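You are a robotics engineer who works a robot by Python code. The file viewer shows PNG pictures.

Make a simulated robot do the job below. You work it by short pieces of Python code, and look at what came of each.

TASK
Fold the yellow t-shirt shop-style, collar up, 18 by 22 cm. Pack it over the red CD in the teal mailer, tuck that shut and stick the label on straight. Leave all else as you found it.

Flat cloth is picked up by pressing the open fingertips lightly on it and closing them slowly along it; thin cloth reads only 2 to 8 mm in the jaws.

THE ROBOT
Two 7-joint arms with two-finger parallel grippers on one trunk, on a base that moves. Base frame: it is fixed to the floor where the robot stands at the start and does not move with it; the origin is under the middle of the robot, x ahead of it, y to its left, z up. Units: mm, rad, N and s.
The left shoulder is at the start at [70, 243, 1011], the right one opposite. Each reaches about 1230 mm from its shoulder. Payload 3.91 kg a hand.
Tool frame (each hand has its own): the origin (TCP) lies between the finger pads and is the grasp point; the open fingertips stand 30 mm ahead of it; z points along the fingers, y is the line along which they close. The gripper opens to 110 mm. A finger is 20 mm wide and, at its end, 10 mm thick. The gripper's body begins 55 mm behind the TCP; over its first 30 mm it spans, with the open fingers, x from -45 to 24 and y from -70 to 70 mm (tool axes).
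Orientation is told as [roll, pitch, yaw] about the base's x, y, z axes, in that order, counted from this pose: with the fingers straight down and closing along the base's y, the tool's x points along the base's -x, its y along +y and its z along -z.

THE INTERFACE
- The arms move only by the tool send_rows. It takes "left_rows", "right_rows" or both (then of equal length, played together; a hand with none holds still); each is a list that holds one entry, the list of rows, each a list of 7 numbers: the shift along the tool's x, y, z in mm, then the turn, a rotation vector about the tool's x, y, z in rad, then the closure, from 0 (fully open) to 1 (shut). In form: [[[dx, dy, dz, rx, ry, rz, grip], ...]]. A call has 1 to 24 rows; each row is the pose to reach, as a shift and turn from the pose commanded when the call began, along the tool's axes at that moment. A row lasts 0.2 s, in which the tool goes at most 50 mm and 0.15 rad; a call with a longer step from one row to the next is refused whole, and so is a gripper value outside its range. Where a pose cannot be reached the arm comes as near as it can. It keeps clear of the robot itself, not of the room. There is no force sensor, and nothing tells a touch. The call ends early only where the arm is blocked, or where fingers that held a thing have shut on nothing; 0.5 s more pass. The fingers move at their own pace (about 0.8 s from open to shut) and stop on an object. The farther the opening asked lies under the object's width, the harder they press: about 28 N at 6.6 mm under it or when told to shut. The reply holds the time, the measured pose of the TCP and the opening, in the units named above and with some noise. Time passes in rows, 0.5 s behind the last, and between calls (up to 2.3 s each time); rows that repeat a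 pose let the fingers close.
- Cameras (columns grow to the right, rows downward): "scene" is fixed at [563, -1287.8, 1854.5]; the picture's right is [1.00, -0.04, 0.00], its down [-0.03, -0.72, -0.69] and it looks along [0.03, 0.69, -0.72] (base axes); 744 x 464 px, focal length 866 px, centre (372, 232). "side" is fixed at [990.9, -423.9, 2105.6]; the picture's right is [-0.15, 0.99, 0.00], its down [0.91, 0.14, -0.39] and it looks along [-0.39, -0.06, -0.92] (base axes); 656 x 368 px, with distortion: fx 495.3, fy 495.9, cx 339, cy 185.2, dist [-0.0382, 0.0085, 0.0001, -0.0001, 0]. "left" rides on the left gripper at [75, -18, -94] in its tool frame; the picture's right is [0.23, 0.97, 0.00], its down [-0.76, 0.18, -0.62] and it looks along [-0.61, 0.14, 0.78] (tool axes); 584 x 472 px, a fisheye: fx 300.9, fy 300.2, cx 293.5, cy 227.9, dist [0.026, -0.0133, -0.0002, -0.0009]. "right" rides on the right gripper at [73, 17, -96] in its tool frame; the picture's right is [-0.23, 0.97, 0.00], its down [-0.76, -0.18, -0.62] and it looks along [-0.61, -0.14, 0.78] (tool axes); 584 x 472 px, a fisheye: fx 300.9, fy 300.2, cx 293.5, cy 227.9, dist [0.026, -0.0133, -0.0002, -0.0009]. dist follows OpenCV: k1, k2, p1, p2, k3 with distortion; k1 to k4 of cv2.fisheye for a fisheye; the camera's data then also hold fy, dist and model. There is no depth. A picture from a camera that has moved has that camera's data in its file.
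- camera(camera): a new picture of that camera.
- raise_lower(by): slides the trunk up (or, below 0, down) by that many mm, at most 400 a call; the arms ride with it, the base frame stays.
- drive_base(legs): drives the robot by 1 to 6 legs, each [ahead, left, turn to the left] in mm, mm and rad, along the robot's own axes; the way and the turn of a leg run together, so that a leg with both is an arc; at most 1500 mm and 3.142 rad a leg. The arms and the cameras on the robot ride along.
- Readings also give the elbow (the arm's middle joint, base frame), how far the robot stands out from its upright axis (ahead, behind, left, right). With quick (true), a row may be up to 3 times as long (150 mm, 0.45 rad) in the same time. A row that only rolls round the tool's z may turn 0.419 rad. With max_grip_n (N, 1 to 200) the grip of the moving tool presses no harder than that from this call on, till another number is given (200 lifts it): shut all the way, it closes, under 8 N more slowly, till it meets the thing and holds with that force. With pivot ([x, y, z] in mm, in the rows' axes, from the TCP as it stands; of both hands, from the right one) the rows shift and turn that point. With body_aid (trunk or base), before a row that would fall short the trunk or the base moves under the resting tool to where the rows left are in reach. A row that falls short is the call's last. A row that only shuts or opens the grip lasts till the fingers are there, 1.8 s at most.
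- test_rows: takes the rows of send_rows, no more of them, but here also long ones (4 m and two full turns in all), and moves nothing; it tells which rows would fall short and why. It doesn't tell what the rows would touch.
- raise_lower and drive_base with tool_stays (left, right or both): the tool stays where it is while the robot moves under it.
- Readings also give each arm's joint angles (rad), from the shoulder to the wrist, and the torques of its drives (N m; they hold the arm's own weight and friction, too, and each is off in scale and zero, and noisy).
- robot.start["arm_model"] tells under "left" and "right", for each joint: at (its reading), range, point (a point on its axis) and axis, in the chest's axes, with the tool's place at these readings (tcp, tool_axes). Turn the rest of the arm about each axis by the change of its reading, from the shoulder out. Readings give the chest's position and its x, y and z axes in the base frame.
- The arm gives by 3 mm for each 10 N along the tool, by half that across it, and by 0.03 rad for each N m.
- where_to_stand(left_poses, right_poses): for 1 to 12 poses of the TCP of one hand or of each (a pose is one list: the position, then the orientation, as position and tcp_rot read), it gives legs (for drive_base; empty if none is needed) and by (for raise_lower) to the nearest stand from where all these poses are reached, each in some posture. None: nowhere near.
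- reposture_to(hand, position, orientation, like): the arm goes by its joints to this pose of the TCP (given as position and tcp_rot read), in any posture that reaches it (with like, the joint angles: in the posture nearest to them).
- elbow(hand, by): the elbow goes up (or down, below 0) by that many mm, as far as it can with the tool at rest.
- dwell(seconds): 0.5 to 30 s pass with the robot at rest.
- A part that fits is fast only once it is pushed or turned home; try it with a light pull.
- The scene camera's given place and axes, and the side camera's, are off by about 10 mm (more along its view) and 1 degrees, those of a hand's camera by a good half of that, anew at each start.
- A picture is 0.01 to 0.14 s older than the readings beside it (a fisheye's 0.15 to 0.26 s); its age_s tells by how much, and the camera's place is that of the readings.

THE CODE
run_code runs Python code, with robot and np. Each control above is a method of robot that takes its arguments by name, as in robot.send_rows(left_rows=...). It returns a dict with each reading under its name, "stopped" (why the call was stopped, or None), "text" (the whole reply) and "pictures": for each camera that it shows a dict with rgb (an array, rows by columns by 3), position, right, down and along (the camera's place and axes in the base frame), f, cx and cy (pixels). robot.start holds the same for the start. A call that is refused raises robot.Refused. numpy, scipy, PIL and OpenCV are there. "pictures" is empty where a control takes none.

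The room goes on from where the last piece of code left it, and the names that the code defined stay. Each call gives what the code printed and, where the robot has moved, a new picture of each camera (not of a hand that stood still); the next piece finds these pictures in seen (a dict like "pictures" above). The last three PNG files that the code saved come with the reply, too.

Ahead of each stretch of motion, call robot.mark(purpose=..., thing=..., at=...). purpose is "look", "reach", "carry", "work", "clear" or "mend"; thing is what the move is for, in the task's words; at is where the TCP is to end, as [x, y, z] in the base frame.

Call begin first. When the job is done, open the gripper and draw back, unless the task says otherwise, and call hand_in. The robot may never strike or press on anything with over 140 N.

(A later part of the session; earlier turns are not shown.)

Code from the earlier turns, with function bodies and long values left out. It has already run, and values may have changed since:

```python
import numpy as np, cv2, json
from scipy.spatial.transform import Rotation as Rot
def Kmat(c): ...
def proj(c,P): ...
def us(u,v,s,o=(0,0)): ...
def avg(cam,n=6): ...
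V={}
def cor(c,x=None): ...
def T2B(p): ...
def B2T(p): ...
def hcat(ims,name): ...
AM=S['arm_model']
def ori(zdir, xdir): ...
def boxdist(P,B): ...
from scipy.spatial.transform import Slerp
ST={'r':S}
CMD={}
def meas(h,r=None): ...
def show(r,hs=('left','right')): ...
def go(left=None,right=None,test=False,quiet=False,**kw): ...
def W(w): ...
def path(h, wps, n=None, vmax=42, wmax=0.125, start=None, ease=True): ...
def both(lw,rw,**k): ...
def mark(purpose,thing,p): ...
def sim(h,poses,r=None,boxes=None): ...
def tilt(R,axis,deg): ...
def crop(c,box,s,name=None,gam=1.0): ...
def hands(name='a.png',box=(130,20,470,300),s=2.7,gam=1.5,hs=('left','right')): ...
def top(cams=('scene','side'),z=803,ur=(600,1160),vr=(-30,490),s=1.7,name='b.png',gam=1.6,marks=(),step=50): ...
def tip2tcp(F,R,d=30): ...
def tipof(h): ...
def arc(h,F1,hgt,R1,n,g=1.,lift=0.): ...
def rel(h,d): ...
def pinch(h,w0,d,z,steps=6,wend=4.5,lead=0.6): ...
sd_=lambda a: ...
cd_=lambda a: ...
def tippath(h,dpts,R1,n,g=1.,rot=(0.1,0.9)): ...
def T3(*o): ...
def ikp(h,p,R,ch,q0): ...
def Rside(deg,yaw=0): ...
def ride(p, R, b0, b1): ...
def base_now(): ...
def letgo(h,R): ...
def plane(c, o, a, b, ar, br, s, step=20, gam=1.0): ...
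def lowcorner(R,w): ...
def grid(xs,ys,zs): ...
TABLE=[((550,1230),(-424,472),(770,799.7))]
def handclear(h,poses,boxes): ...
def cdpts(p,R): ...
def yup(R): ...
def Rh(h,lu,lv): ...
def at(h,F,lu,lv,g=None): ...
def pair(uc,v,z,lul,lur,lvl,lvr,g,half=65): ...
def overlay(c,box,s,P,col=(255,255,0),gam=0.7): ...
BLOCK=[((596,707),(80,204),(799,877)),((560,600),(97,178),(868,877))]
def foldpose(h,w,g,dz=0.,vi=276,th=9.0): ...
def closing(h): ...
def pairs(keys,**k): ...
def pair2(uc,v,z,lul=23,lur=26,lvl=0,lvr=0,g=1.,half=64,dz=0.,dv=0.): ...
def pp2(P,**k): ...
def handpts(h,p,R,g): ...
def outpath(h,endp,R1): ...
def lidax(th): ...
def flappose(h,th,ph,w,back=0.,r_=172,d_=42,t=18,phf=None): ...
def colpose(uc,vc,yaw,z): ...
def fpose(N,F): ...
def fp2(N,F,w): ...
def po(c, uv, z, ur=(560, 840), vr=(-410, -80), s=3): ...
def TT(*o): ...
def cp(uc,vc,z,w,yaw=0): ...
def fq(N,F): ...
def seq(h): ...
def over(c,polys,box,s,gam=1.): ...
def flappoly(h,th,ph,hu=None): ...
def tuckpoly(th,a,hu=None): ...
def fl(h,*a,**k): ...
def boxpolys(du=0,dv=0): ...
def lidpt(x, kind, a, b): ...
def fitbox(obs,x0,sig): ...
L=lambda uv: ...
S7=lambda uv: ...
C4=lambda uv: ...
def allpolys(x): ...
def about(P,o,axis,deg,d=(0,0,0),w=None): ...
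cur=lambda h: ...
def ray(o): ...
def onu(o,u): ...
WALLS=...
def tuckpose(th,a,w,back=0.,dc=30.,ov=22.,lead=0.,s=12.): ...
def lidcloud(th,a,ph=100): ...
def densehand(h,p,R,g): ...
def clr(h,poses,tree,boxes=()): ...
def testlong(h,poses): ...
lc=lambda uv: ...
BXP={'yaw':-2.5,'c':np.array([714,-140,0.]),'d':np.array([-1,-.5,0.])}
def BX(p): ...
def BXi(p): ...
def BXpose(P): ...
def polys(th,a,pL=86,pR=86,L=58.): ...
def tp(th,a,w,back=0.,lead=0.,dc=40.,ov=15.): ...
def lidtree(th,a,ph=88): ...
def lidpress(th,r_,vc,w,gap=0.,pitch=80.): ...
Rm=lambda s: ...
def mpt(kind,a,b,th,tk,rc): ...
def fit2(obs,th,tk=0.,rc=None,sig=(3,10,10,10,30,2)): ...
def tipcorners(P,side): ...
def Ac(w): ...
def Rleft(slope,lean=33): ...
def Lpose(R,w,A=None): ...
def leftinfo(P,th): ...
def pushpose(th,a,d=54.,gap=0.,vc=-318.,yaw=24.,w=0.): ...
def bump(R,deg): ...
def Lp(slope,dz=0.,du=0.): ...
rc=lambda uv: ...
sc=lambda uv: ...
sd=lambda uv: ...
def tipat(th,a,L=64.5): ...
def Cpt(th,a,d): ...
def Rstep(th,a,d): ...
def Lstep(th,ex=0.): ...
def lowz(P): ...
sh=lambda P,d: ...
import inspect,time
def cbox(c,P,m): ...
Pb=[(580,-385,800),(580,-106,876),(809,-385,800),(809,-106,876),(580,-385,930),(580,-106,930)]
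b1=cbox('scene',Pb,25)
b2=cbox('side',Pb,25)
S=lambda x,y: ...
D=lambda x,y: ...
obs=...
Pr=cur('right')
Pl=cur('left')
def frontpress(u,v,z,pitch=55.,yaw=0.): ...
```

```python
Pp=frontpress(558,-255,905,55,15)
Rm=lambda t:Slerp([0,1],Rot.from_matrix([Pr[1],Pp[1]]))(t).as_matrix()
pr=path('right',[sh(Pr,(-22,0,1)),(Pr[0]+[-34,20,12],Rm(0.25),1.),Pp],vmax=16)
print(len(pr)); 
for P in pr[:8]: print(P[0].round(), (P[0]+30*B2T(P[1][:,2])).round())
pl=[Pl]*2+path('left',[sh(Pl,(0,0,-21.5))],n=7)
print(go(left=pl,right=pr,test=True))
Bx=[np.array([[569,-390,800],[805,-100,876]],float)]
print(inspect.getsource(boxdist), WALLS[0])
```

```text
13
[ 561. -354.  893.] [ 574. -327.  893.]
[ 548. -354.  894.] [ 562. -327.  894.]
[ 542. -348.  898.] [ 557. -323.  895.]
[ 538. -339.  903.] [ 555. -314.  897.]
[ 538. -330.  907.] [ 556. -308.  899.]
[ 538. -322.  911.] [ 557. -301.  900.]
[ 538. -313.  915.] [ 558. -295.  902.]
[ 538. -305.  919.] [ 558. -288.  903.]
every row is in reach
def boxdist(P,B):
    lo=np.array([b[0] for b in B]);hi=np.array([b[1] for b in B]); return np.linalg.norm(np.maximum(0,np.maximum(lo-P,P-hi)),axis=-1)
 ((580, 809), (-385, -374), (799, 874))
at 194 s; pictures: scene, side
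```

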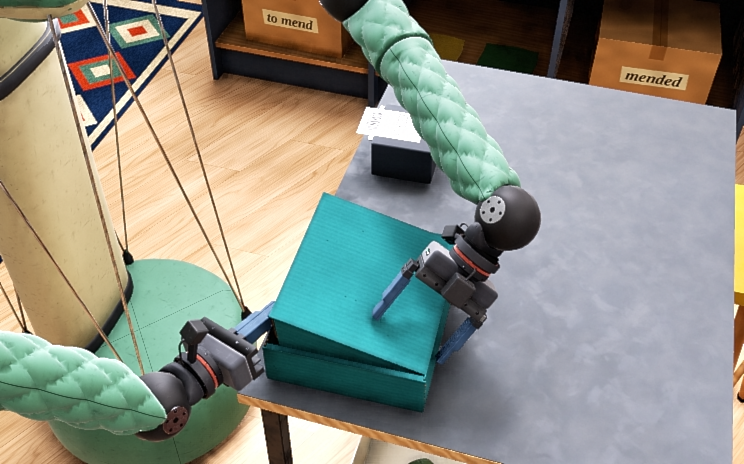

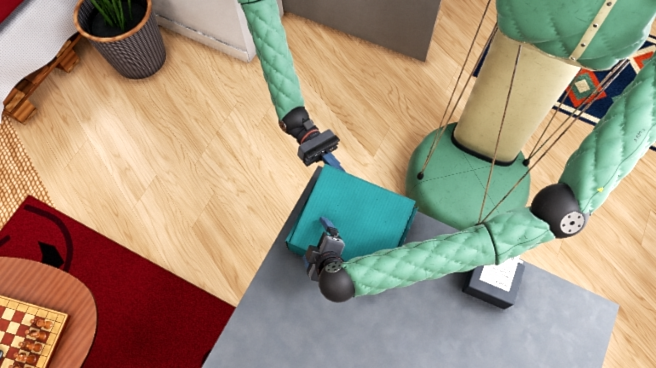

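```python
mark('work','teal mailer lid',pl[-1][0])
r=go(left=pl,right=pr)
for c in ('scene','side','left','right'): V[c],_=avg(c,3)
over('scene',polys(0,90,L=64.5)[1:2]+polys(0,90)[4:],b1,4.5).save('a.png')
hcat([crop(V['left'],(0,0,584,472),1.6,gam=1.2),crop(V['right'],(0,0,584,472),1.6,gam=1.2)],'c.png')
```

```text
left p [ 780.6 -299.6  870.8] d [ 1.7 -0.7  3.5] da 0.7 w 102.4 q [0.87, -0.14, -1.16, 0.81, 1.55, -1.35, -0.71] elb [ 527.  163. 1119.] clr 1185 tq [34.98, -7.03, 8.14, 6.01, -0.33, -0.21, 0.04]
right p [ 542.4 -262.5  934.8] d [-1.1  0.1  0.1] da 0.3 w 0.0 q [1.11, 1.22, -2.0, 2.33, 0.1, -0.91, -1.72] elb [ 305. -710. 1338.] clr 1163 tq [16.52, 12.13, 13.78, 6.77, -0.84, -0.13, 0.11]
t 197.3
at 197 s; pictures: scene, right, left, side, a.png, c.png
```

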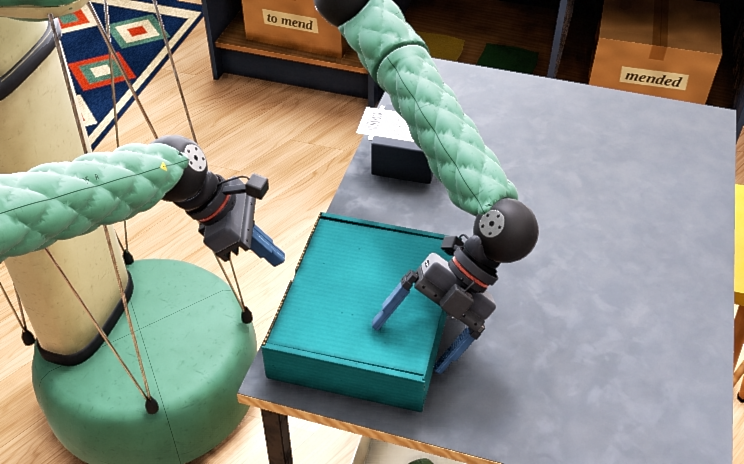

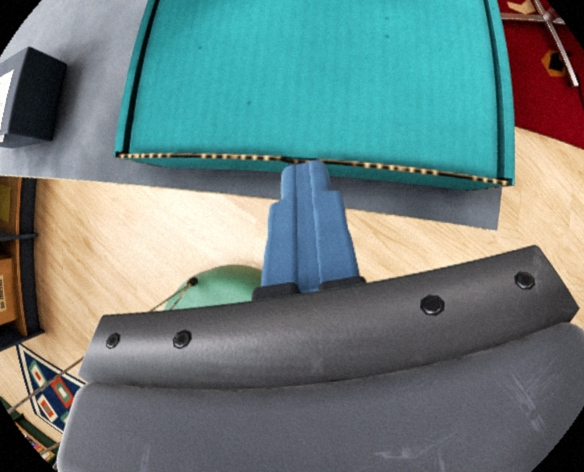

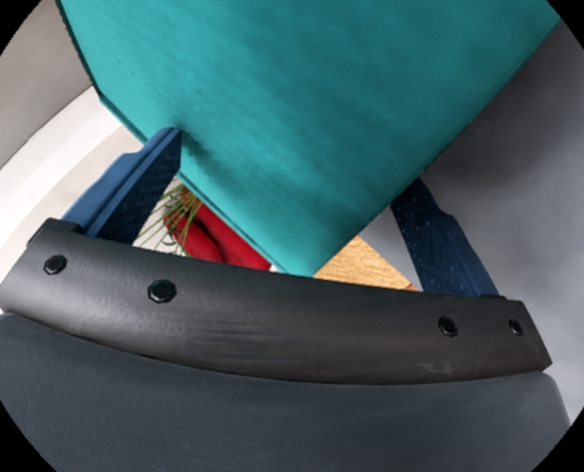

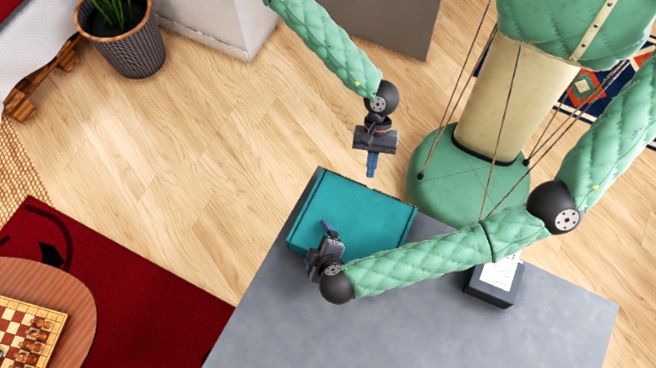

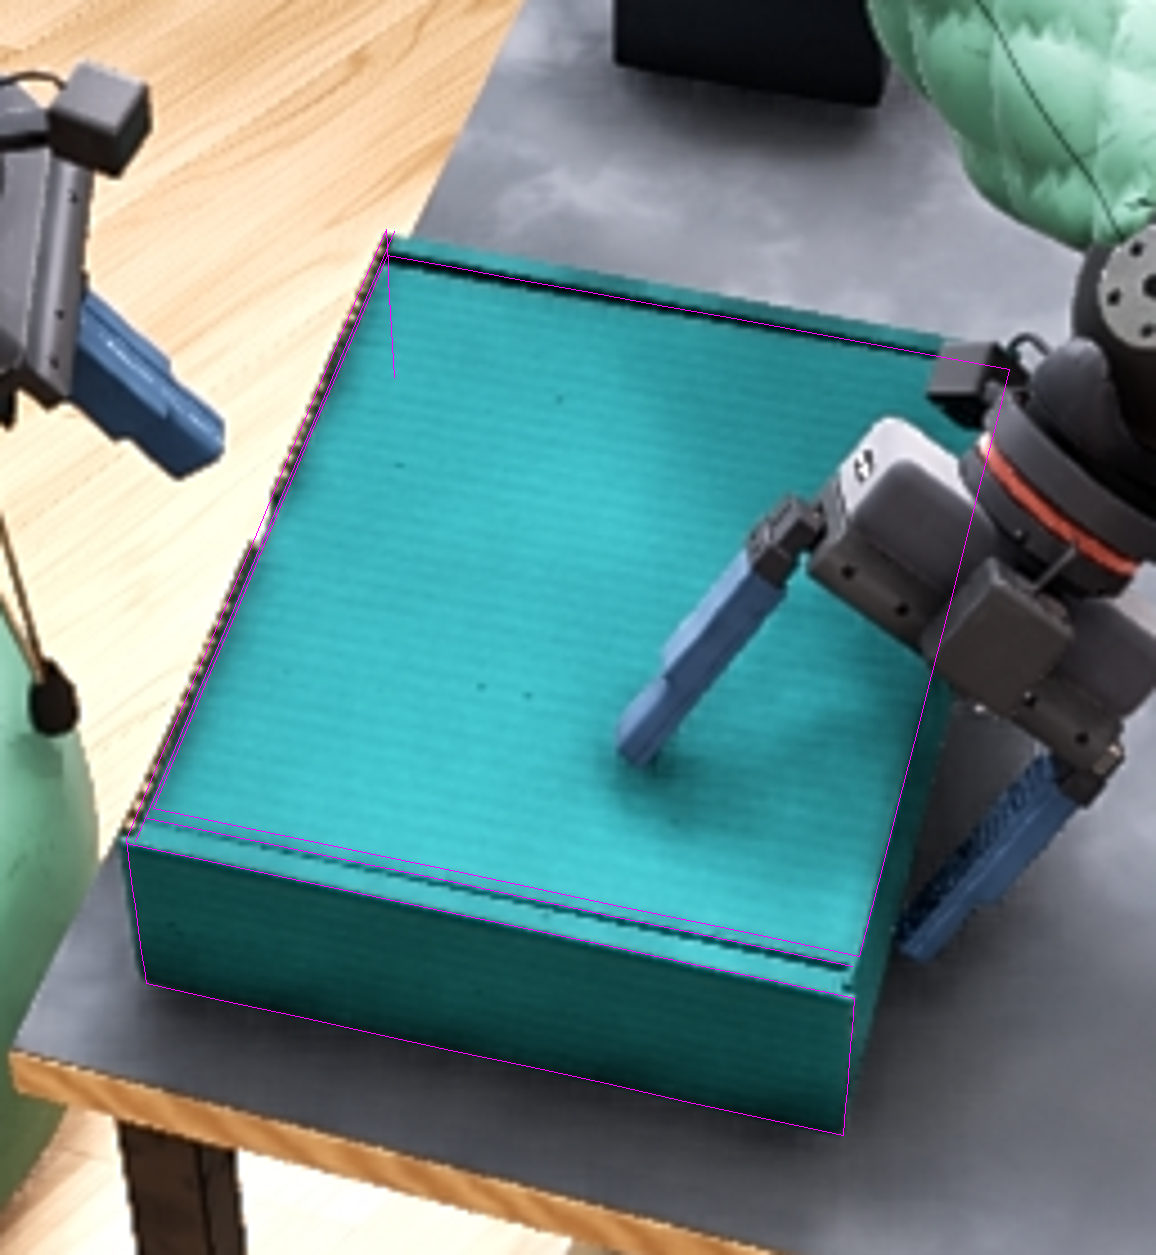

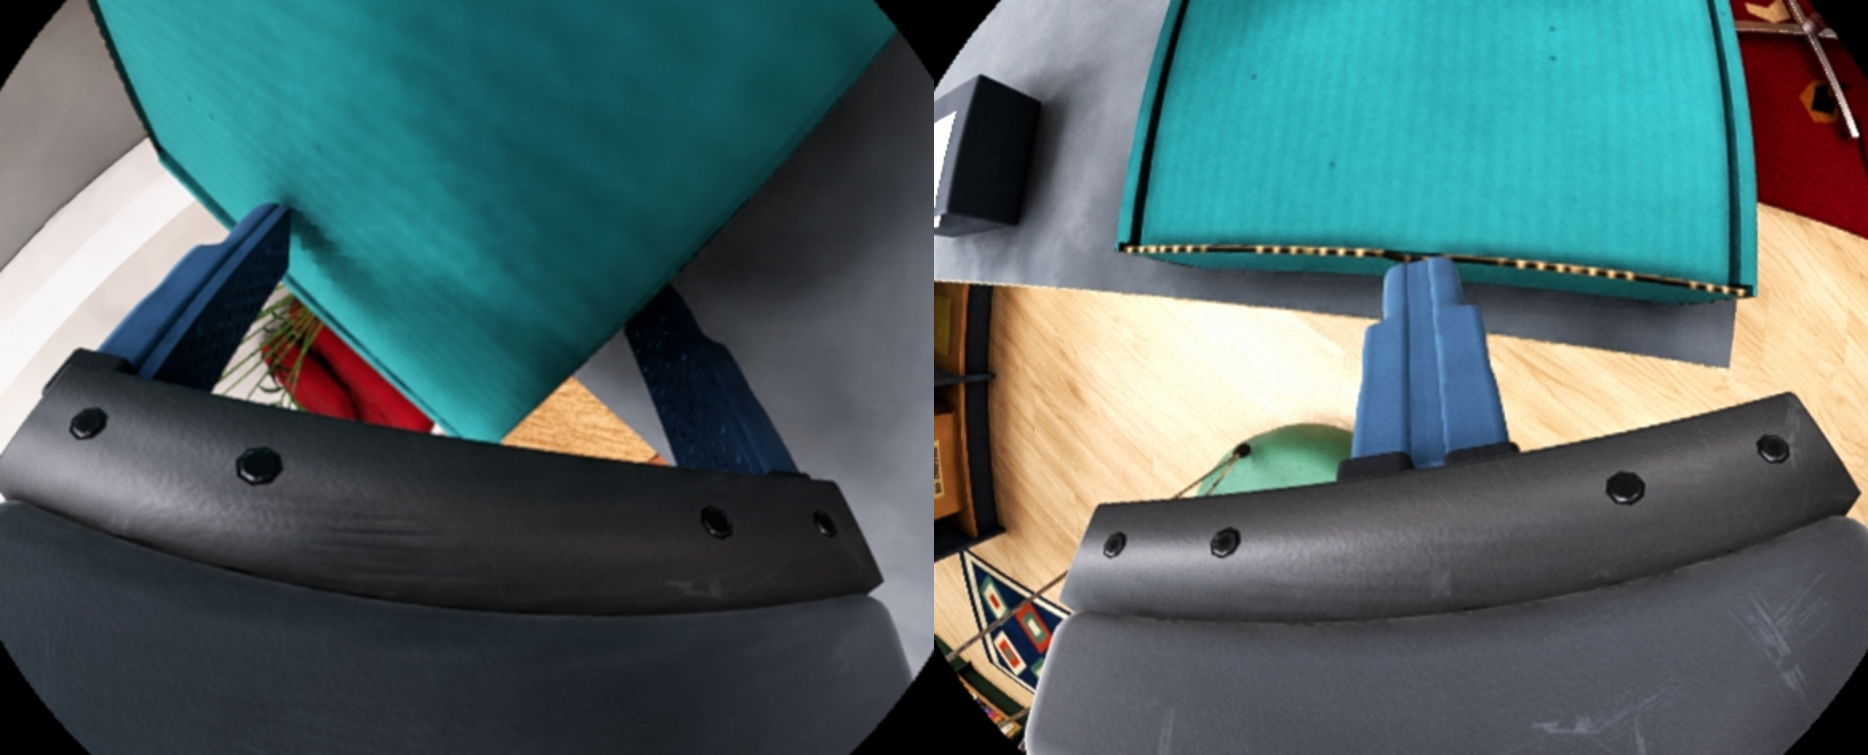

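```python
def labpose(tip,pitch,yaw,w,sx):
    zd=np.array([cd_(pitch)*cd_(yaw),cd_(pitch)*sd_(yaw),-sd_(pitch)]); xd=sx*np.array([-sd_(yaw),cd_(yaw),0])
    return (np.array(tip,float)-30*zd,ori(zd,xd),W(w))
print([ (j['range']) for j in AM['right']['joints']] if 'joints' in AM['right'] else AM['right'].keys())
for h in ('right','left'):
  for sx in (1,-1):
    wp=[labpose((520,60,900),10,2,30,sx),labpose((540,137,874),0,2,30,sx),labpose((585,137,874),0,2,30,sx),labpose((605,137,935),25,2,0,sx),labpose((650,-245,935),25,2,0,sx),labpose((650,-245,893),20,2,0,sx)]
    print(h,sx)
    st=None; pp=[]
    for k in (2,3,4,6):
        pp=path(h,wp[:k]); q=sim(h,pp)
    print(len(pp))
    print(testlong(h,pp[::2][:24] if len(pp)>24 else pp)[:500])
```

```text
dict_keys(['at', 'range', 'point', 'axis', 'slides', 'tcp', 'tool_axes'])
right 1
sim right clr 888 err 0 [0.89, 0.16, -2.21, 1.81, -0.72, -2.01, -2.7] [ 520. -274. 1093.]
sim right clr 894 err 0 [0.92, 0.17, -2.19, 1.77, -0.68, -1.94, -2.68] [ 532. -280. 1108.]
sim right clr 895 err 0 [1.0, 0.27, -1.98, 2.01, -0.24, -1.78, -2.81] [ 555. -331. 1153.]
sim right clr 894 err 0 [1.11, 0.96, -2.2, 2.1, -0.64, -1.32, -2.57] [ 408. -643. 1280.]
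39
[0.05, 0.25, 0.44, 0.64, 0.83, 1.03, 1.22, 1.42, 1.6, 1.67, 1.68, 1.58, 1.5, 1.49, 1.49, 1.49, 1.49, 1.49, 1.49, 1.52]
every row is in reach
right -1
sim right clr 888 err 0 [0.36, 0.34, -1.6, 1.81, -1.22, -1.52, 0.11] [ 301. -363.  961.]
sim right clr 892 err 0 [0.4, 0.33, -1.57, 1.77, -1.17, -1.48, 0.12] [ 322. -360.  969.]
sim right clr 894 err 0 [0.44, 0.34, -1.41, 2.01, -0.62, -1.53, -0.2] [ 346. -365.  981.]
sim right clr 892 err 0 [0.36, 1.03, -1.29, 2.1, -0.71, -1.04, 0.2] [ 236. -664. 1164.]
42
[0.05, 0.25, 0.44, 0.63, 0.83, 1.02, 1.21, 1.41, 1.6, 1.79, 1.88, 1.91, 1.87, 1.83, 1.81, 1.81, 1.81, 1.81, 1.81, 1.81, 1.82]
every row is in reach
left 1
sim left clr 888 err 0 [0.73, 0.65, -2.04, 2.0, -1.03, -1.8, 0.42] [ 402.  567. 1103.]
sim left clr 893 err 0 [0.77, 0.64, -2.01, 1.96, -0.98, -1.74, 0.44] [ 416.  566. 1114.]
sim left clr 895 err 0 [0.89, 0.74, -1.9, 2.22, -0.44, -1.59, 0.28] [ 435.  607. 1177.]
sim left clr 891 err 0 [0.83, 0.0, -1.82, 1.59, -0.38, -1.71, 0.24] [ 506.  232. 1077.]
44
[0.05, 0.25, 0.44, 0.63, 0.82, 1.01, 1.21, 1.4, 1.59, 1.78, 1.98, 2.12, 2.2, 2.08, 1.89, 1.79, 1.79, 1.79, 1.79, 1.79, 1.79, 1.84]
left hand would fall short: row 20, 21, 22 (row 20: the arm would meet the other arm; short by 8.0 mm and 0.0 rad; the last pose is in reach with the trunk moved by -200.0 mm; with body_aid the robot looks for a place from which the rows are in reach)
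left -1
sim left clr 883 err 0 [-0.6, -0.09, -0.21, 2.0, 0.69, 0.24, 0.71] [-161.  209.  987.]
sim left clr 885 err 0 [-0.53, -0.13, -0.17, 1.96, 0.69, 0.18, 0.69] [-123.  190.  969.]
sim left clr 885 err 0 [-0.49, -0.4, -0.08, 2.22, -0.14, -0.59, 1.3] [-88.  52. 995.]
sim left clr 885 err 0 [-0.18, -0.34, -0.71, 1.59, -1.34, -0.81, 2.62] [ 54.  62. 952.]
51
[0.05, 0.25, 0.44, 0.63, 0.82, 1.02, 1.21, 1.4, 1.59, 1.79, 1.98, 2.17, 2.36, 2.56, 2.71, 2.69, 2.69, 2.72, 2.76, 2.76, 2.76, 2.76, 2.76, 2.76]
left hand would fall short: row 16, 17, 24 (row 16: joint 7 at its end (1 is at the shoulder); short by 49.0 mm and 0.105 rad; the last pose is in reach with the trunk moved by -100.0 mm; with body_aid the robot looks for a place from which the rows are in reach)
at 197 s; pictures: scene, side
```

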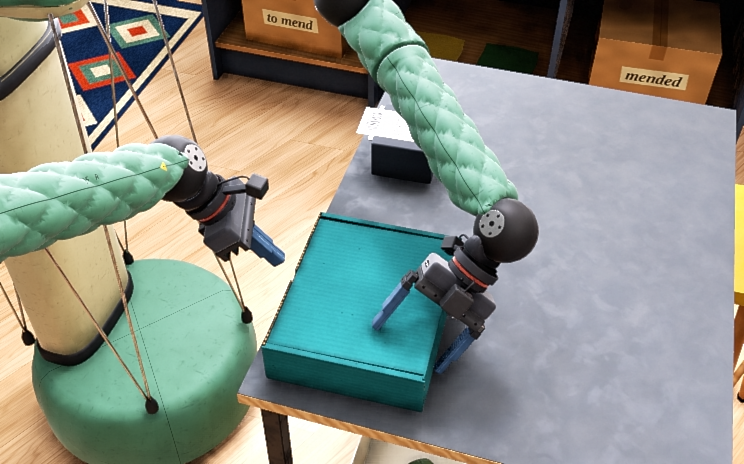

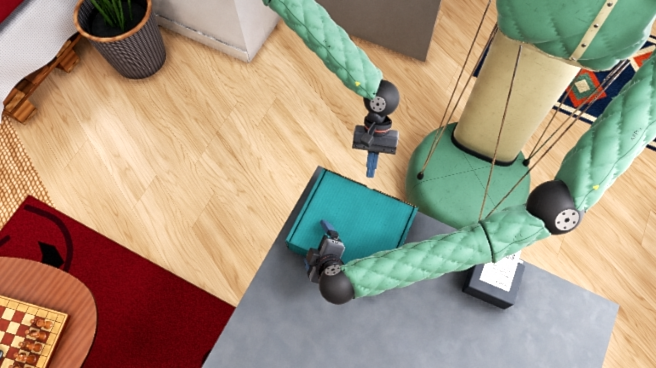

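```python
print(np.round(AM['right']['range'],2).tolist()); print(np.round(AM['left']['range'],2).tolist())
def downpose(u,v,z,w,yaw=0.):
    return BXpose((np.array([u,v,z+30.]),ori((0,0,-1),(cd_(yaw),sd_(yaw),0)),W(w)))
Pl=cur('left'); Pr=cur('right'); print(B2T(Pl[1][:,0]).round(2),B2T(Pl[1][:,2]).round(2))
LW=downpose(752,-245,965,40)
lw=[sh(Pl,(3,0,35)),sh(Pl,(3,0,80)),LW]
for sx in (1,-1):
    RG=labpose((535,137,876),0,2.4,30,sx)
    rw=[(Pr[0]+[-25,110,-10],Slerp([0,1],Rot.from_matrix([Pr[1],RG[1]]))(0.3).as_matrix(),W(10)),RG]
    pl,pr=both(lw,rw); print(sx,len(pl)); sim('left',pl); sim('right',pr); print(go(left=pl,right=pr,test=True)[:400])
    BB=[((569,812),(-390,-100),(799,878))]
    print(handclear('left',pl,BB)); print(handclear('right',pr,BB+TABLE+BLOCK))
print(sim('left',[LW,downpose(745,-245,875,40),downpose(640,-245,875,40)]))
```

```text
[[-1.15, 2.97], [-0.4, 2.57], [-2.57, 2.57], [0.03, 2.51], [-2.86, 2.86], [-2.01, 2.01], [-3.0, 3.0]]
[[-1.15, 2.97], [-0.4, 2.57], [-2.57, 2.57], [0.03, 2.51], [-2.86, 2.86], [-2.01, 2.01], [-3.0, 3.0]]
[-0.3  0.8 -0.5] [-0.5 -0.5 -0.7]
1 18
sim left clr 1192 err 0 [1.16, 0.01, -1.56, 1.37, 1.17, -1.49, -1.74] [ 612.  237. 1238.]
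sim right clr 888 err 0 [0.88, 0.16, -2.21, 1.82, -0.73, -2.01, -2.71] [ 518. -276. 1091.]
every row is in reach
[0, 3, 17, 26, 35, 44, 51, 58, 63, 69, 73, 77, 80, 82, 84, 85, 86, 87]
[30, 33, 35, 37, 38, 38, 37, 38, 40, 50, 67, 75, 65, 44, 28, 25, 25, 25]
-1 18
sim left clr 1192 err 0 [1.16, 0.01, -1.56, 1.37, 1.17, -1.49, -1.74] [ 612.  237. 1238.]
sim right clr 888 err 0 [0.32, 0.34, -1.55, 1.82, -1.25, -1.49, 0.09] [ 282. -365.  955.]
every row is in reach
[0, 3, 17, 26, 35, 44, 51, 58, 63, 69, 73, 77, 80, 82, 84, 85, 86, 87]
[30, 32, 34, 36, 36, 35, 34, 33, 36, 51, 71, 76, 63, 44, 30, 25, 24, 25]
sim left clr 1233 err 0 [1.08, 0.02, -1.7, 1.5, 1.09, -1.41, -1.56] [ 590.  243. 1191.]
[ 1.1  0.  -1.7  1.5  1.1 -1.4 -1.6]
at 197 s; pictures: scene, side
```

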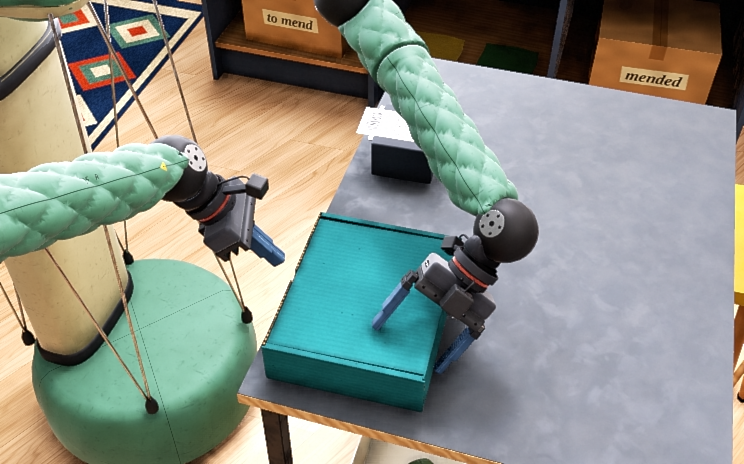

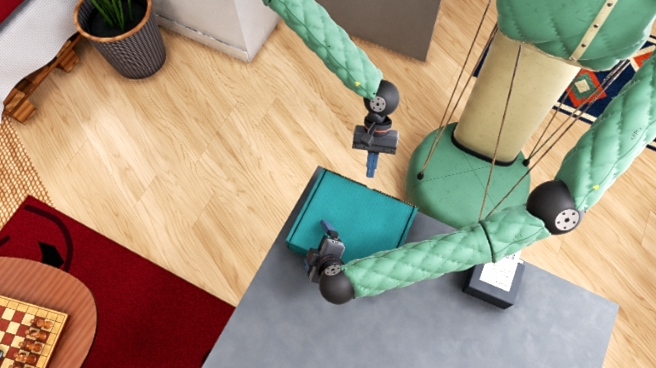

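```python
lw=[sh(Pl,(10,2,35)),sh(Pl,(12,4,78)),LW]
RG=labpose((535,137,876),0,2.4,30,-1)
rw=[(Pr[0]+[-25,110,-10],Slerp([0,1],Rot.from_matrix([Pr[1],RG[1]]))(0.3).as_matrix(),W(10)),RG]
pl,pr=both(lw,rw); print(handclear('left',pl,BB))
mark('reach','label',RG[0])
r=go(left=pl,right=pr)
for c in ('scene','side','left','right'): V[c],_=avg(c,4)
over('scene',polys(0,90,L=64.5)[1:2]+polys(0,90)[4:],b1,4.5).save('a.png')
hcat([crop(V['left'],(0,0,584,472),1.6,gam=1.2),crop(V['right'],(0,0,584,472),1.6,gam=1.2)],'c.png')
```

```text
[0, 5, 20, 28, 36, 44, 51, 57, 63, 68, 73, 76, 79, 82, 84, 85, 86, 86]
left p [ 746.8 -243.2  995.7] d [ 0.5 -0.4  0.7] da 0.2 w 41.4 q [1.17, 0.01, -1.56, 1.38, 1.18, -1.5, -1.73] elb [ 610.  240. 1240.] clr 1335 tq [40.06, -4.34, 20.64, 2.91, -0.05, 0.05, 0.18]
right p [504.5 135.2 875.3] d [-0.5 -0.5 -0.7] da 0.2 w 31.1 q [0.3, 0.35, -1.54, 1.83, -1.27, -1.47, 0.08] elb [ 270. -365.  953.] clr 889 tq [11.82, -2.82, 7.91, 11.06, -1.09, -0.42, 0.12]
t 202.2
at 202 s; pictures: scene, right, left, side, a.png, c.png
```

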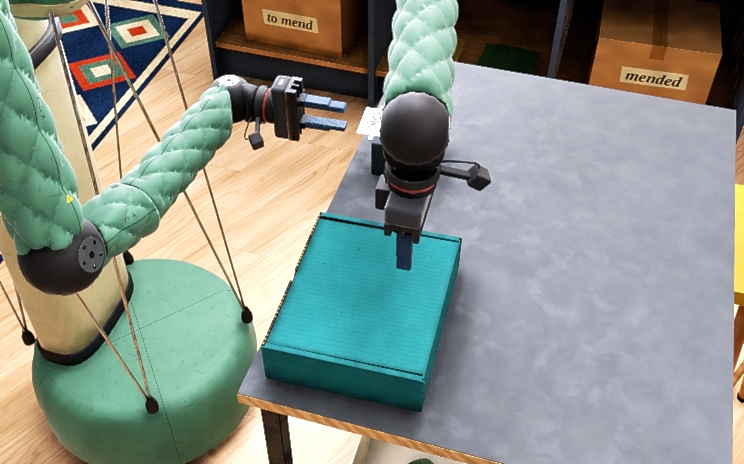

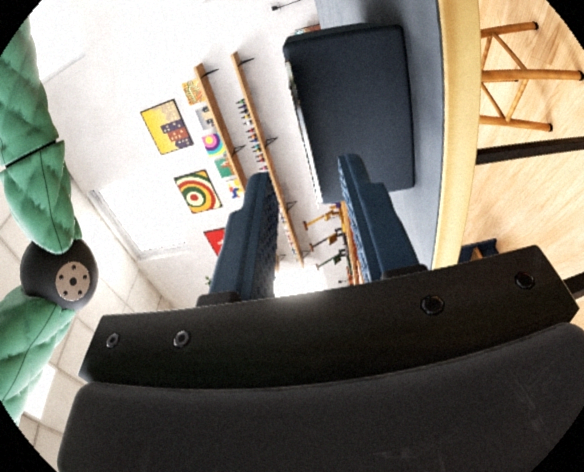

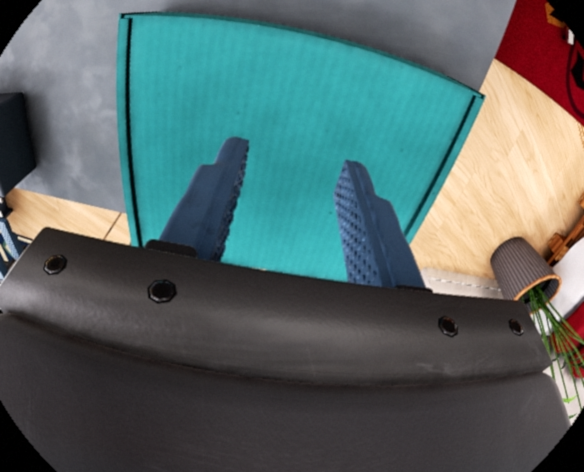

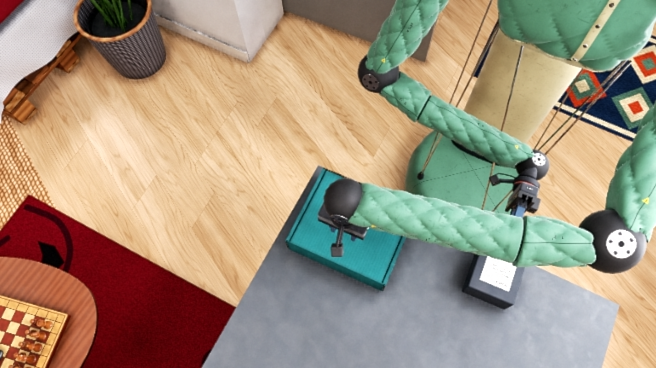

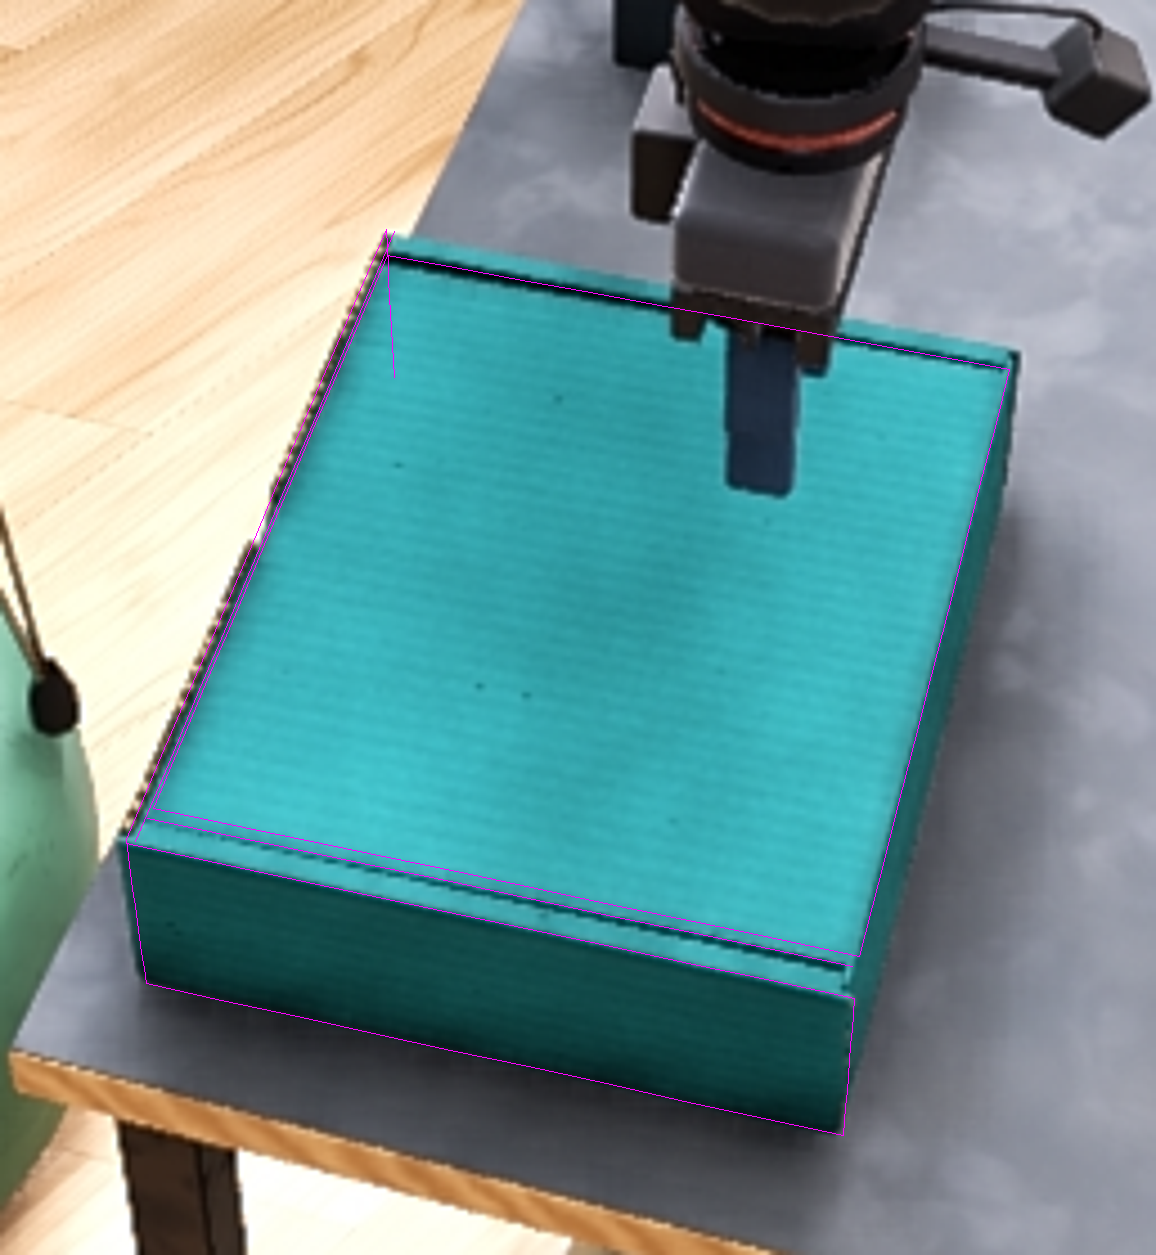

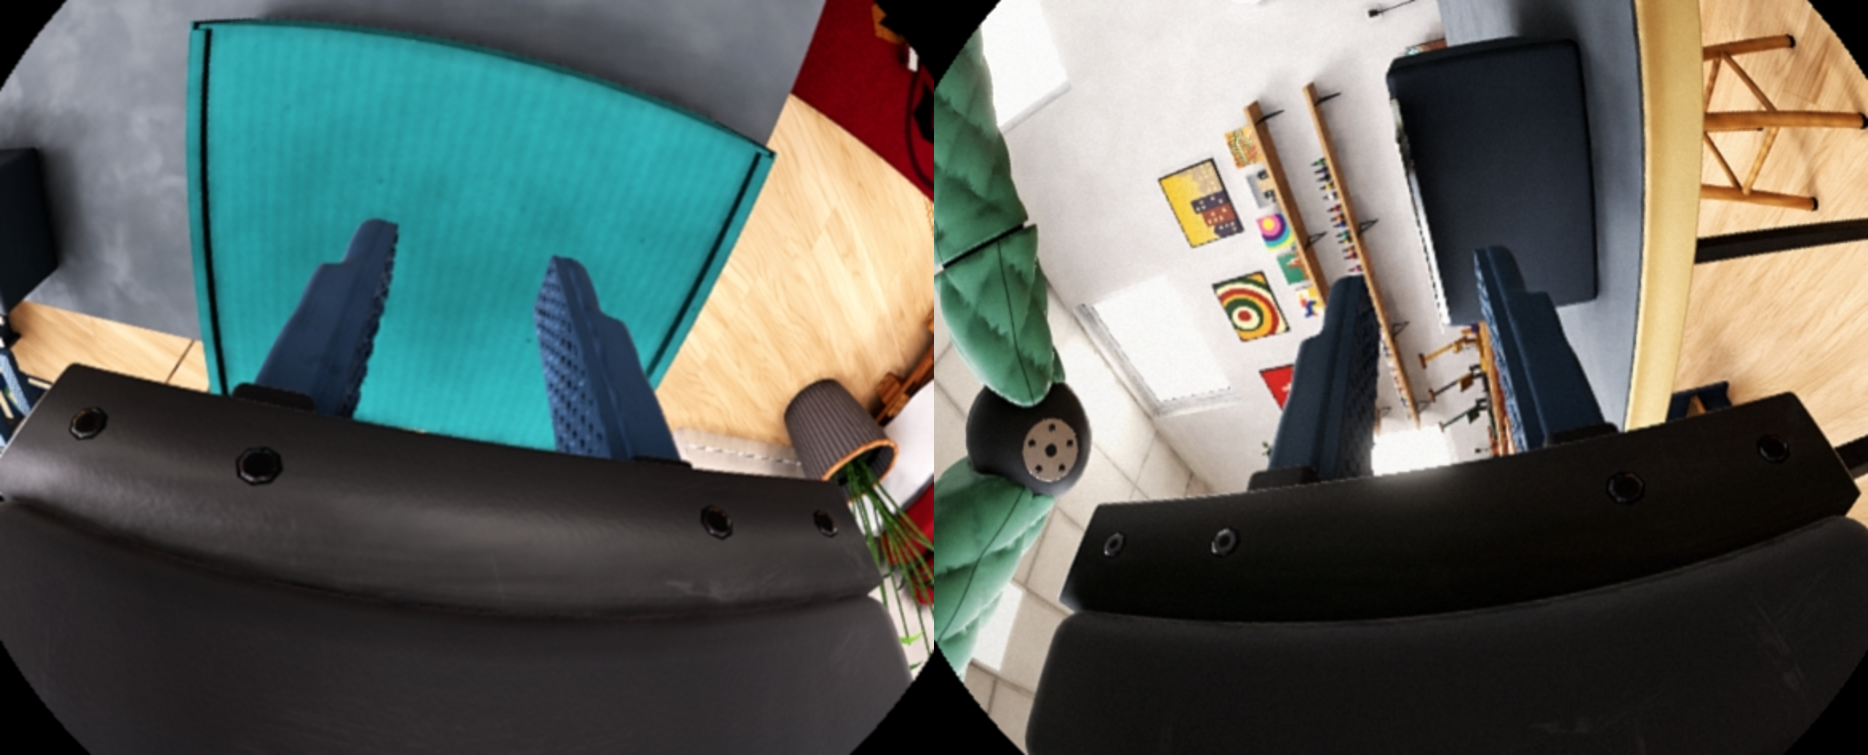

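```python
V['right'],_=avg('right',10); V['scene'],_=avg('scene',6)
LAB=[(564,99,874),(563,174,874),(676,180,874),(680,103.5,874),(564,99,874)]
BLK=[[(597,81,872),(597,203,872),(597,203,800),(597,81,800),(597,81,872),(706,81,872),(706,81,800),(597,81,800)]]
bx=(230,10,400,230)
a=crop(V['right'],bx,5.5,gam=3.0); b=over('right',[LAB]+BLK,bx,5.5,gam=0.7)
hcat([a,b],'a.png')
bx2=(290,80,400,190)
hcat([crop(V['scene'],bx2,8,gam=2.0),over('scene',[LAB]+BLK,bx2,8)],'b.png')
```

```text
at 202 s; pictures: a.png, b.png
```

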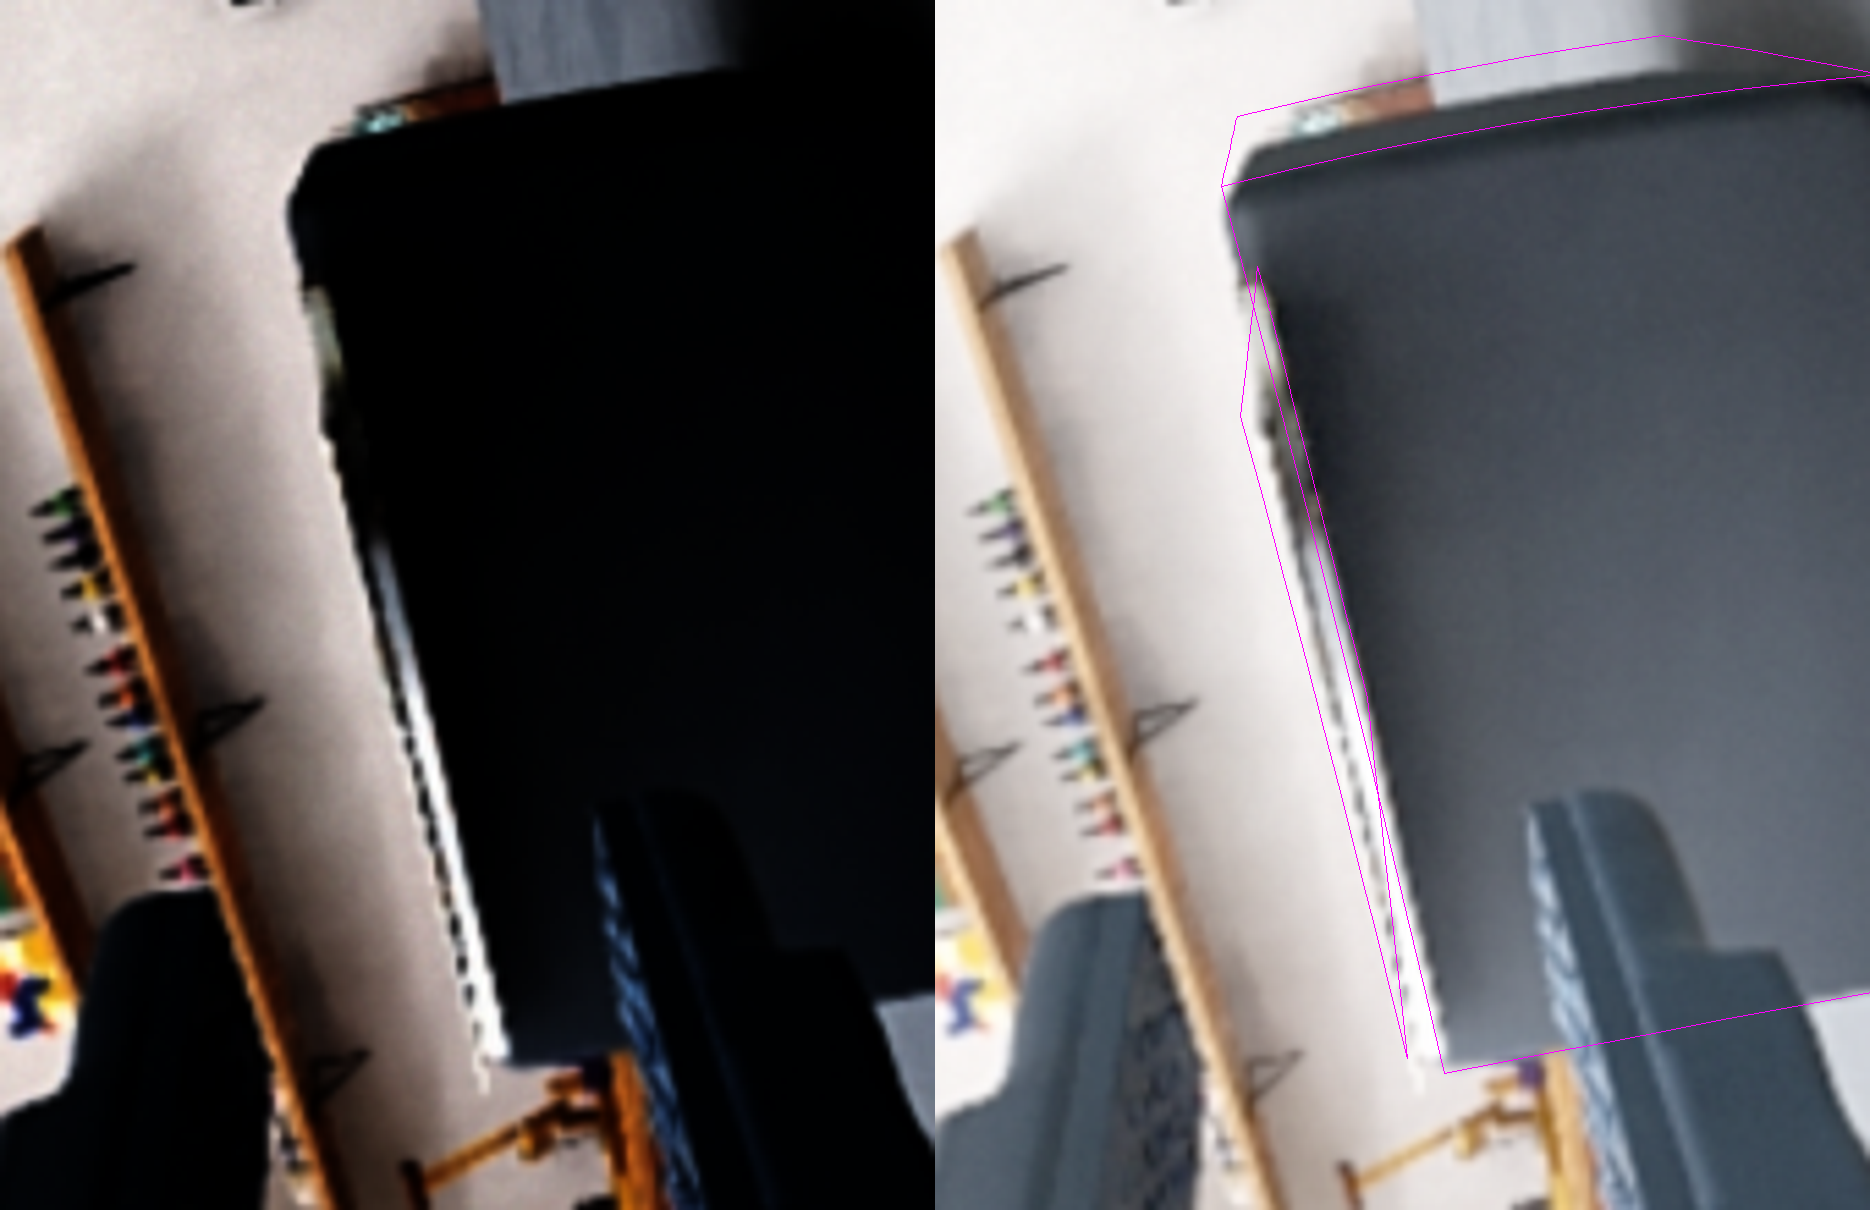

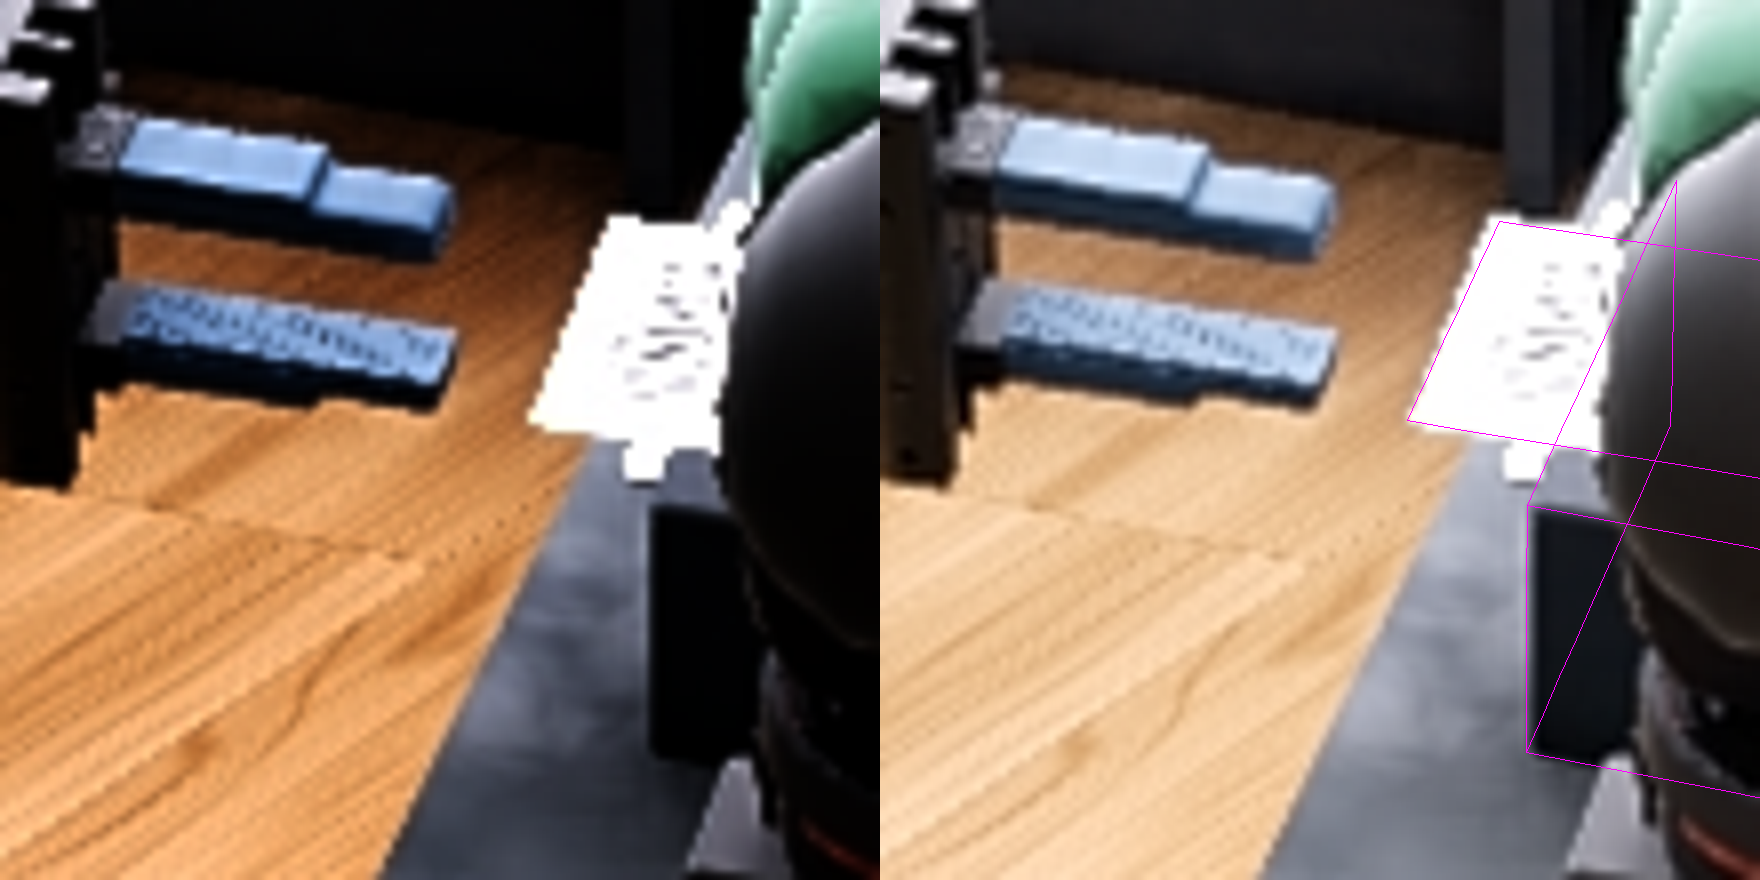

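```python
Rr=lambda x,y:('right',us(x,y,5.5,bx[:2])); Sc=lambda x,y:('scene',us(x,y,8,bx2[:2]))
print('NR',TT(Rr(324,440),Sc(531,420))); print('NL',TT(Rr(485,1088),Sc(612,218))); print('plate',TT(Rr(308,293),Sc(626,476))); print('blockNR',TT(Rr(290,205),Sc(652,505)))
V['side'],_=avg('side',6); bx3=(450,225,535,320)
hcat([crop(V['side'],bx3,10,gam=1.5),over('side',[LAB]+BLK,bx3,10)],'a.png')
```

```text
NR (array([564.2, 101.5, 872.7]), [0.3, 0.3])
NL (array([560.6, 176.4, 872.9]), [0.3, 0.3])
plate (array([589.3,  91.3, 871.5]), [1.0, 1.0])
blockNR (array([597.7,  82.8, 871.6]), [0.7, 0.7])
at 202 s; pictures: a.png
```

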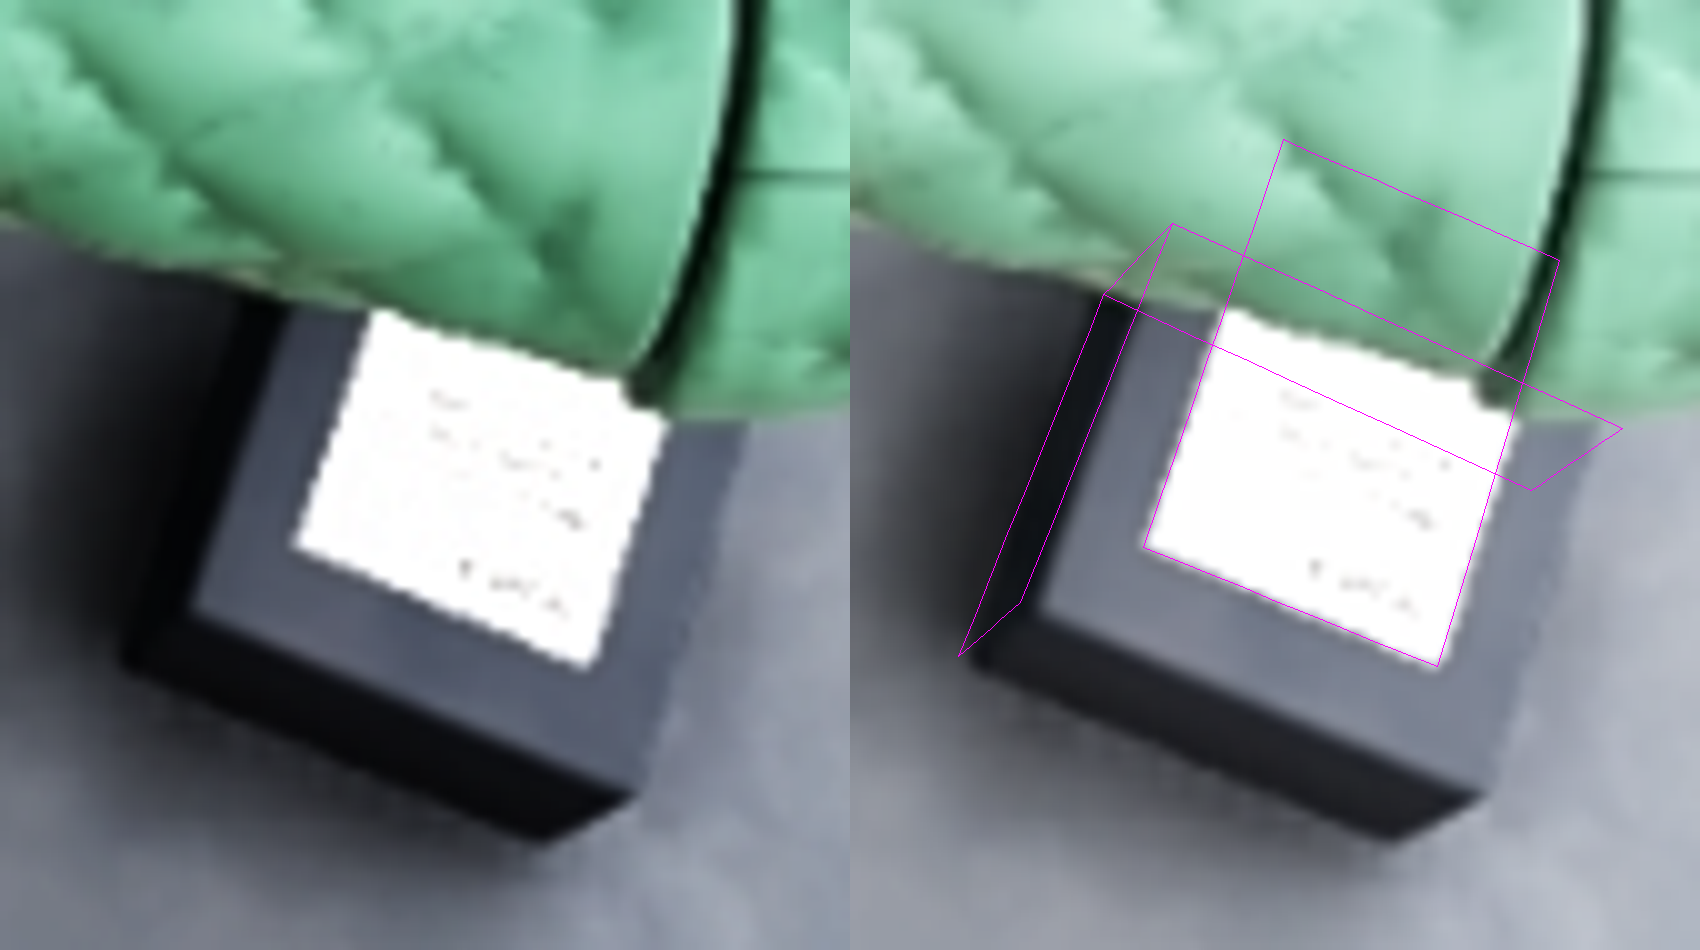

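```python
G0=labpose((583,140,873.2),0,2.6,20,-1)
pr=path('right',[G0],vmax=20); pr+=[(G0[0],G0[1],1.)]
mark('reach','label',G0[0]); r=go(right=pr)
V['right'],_=avg('right',6); V['scene'],_=avg('scene',4)
hcat([crop(V['right'],(200,0,420,300),3.6,gam=1.5),crop(V['scene'],bx2,8,gam=1.5)],'a.png')
```

```text
right p [553.  138.9 875.4] d [-0.   0.2  2.2] da 0.4 w 0.0 q [0.35, 0.34, -1.5, 1.78, -1.23, -1.43, 0.1] elb [ 294. -358.  959.] clr 906 tq [12.38, -1.26, 5.6, 8.98, 0.5, -0.41, 0.38]
t 203.9
at 204 s; pictures: scene, right, side, a.png
```

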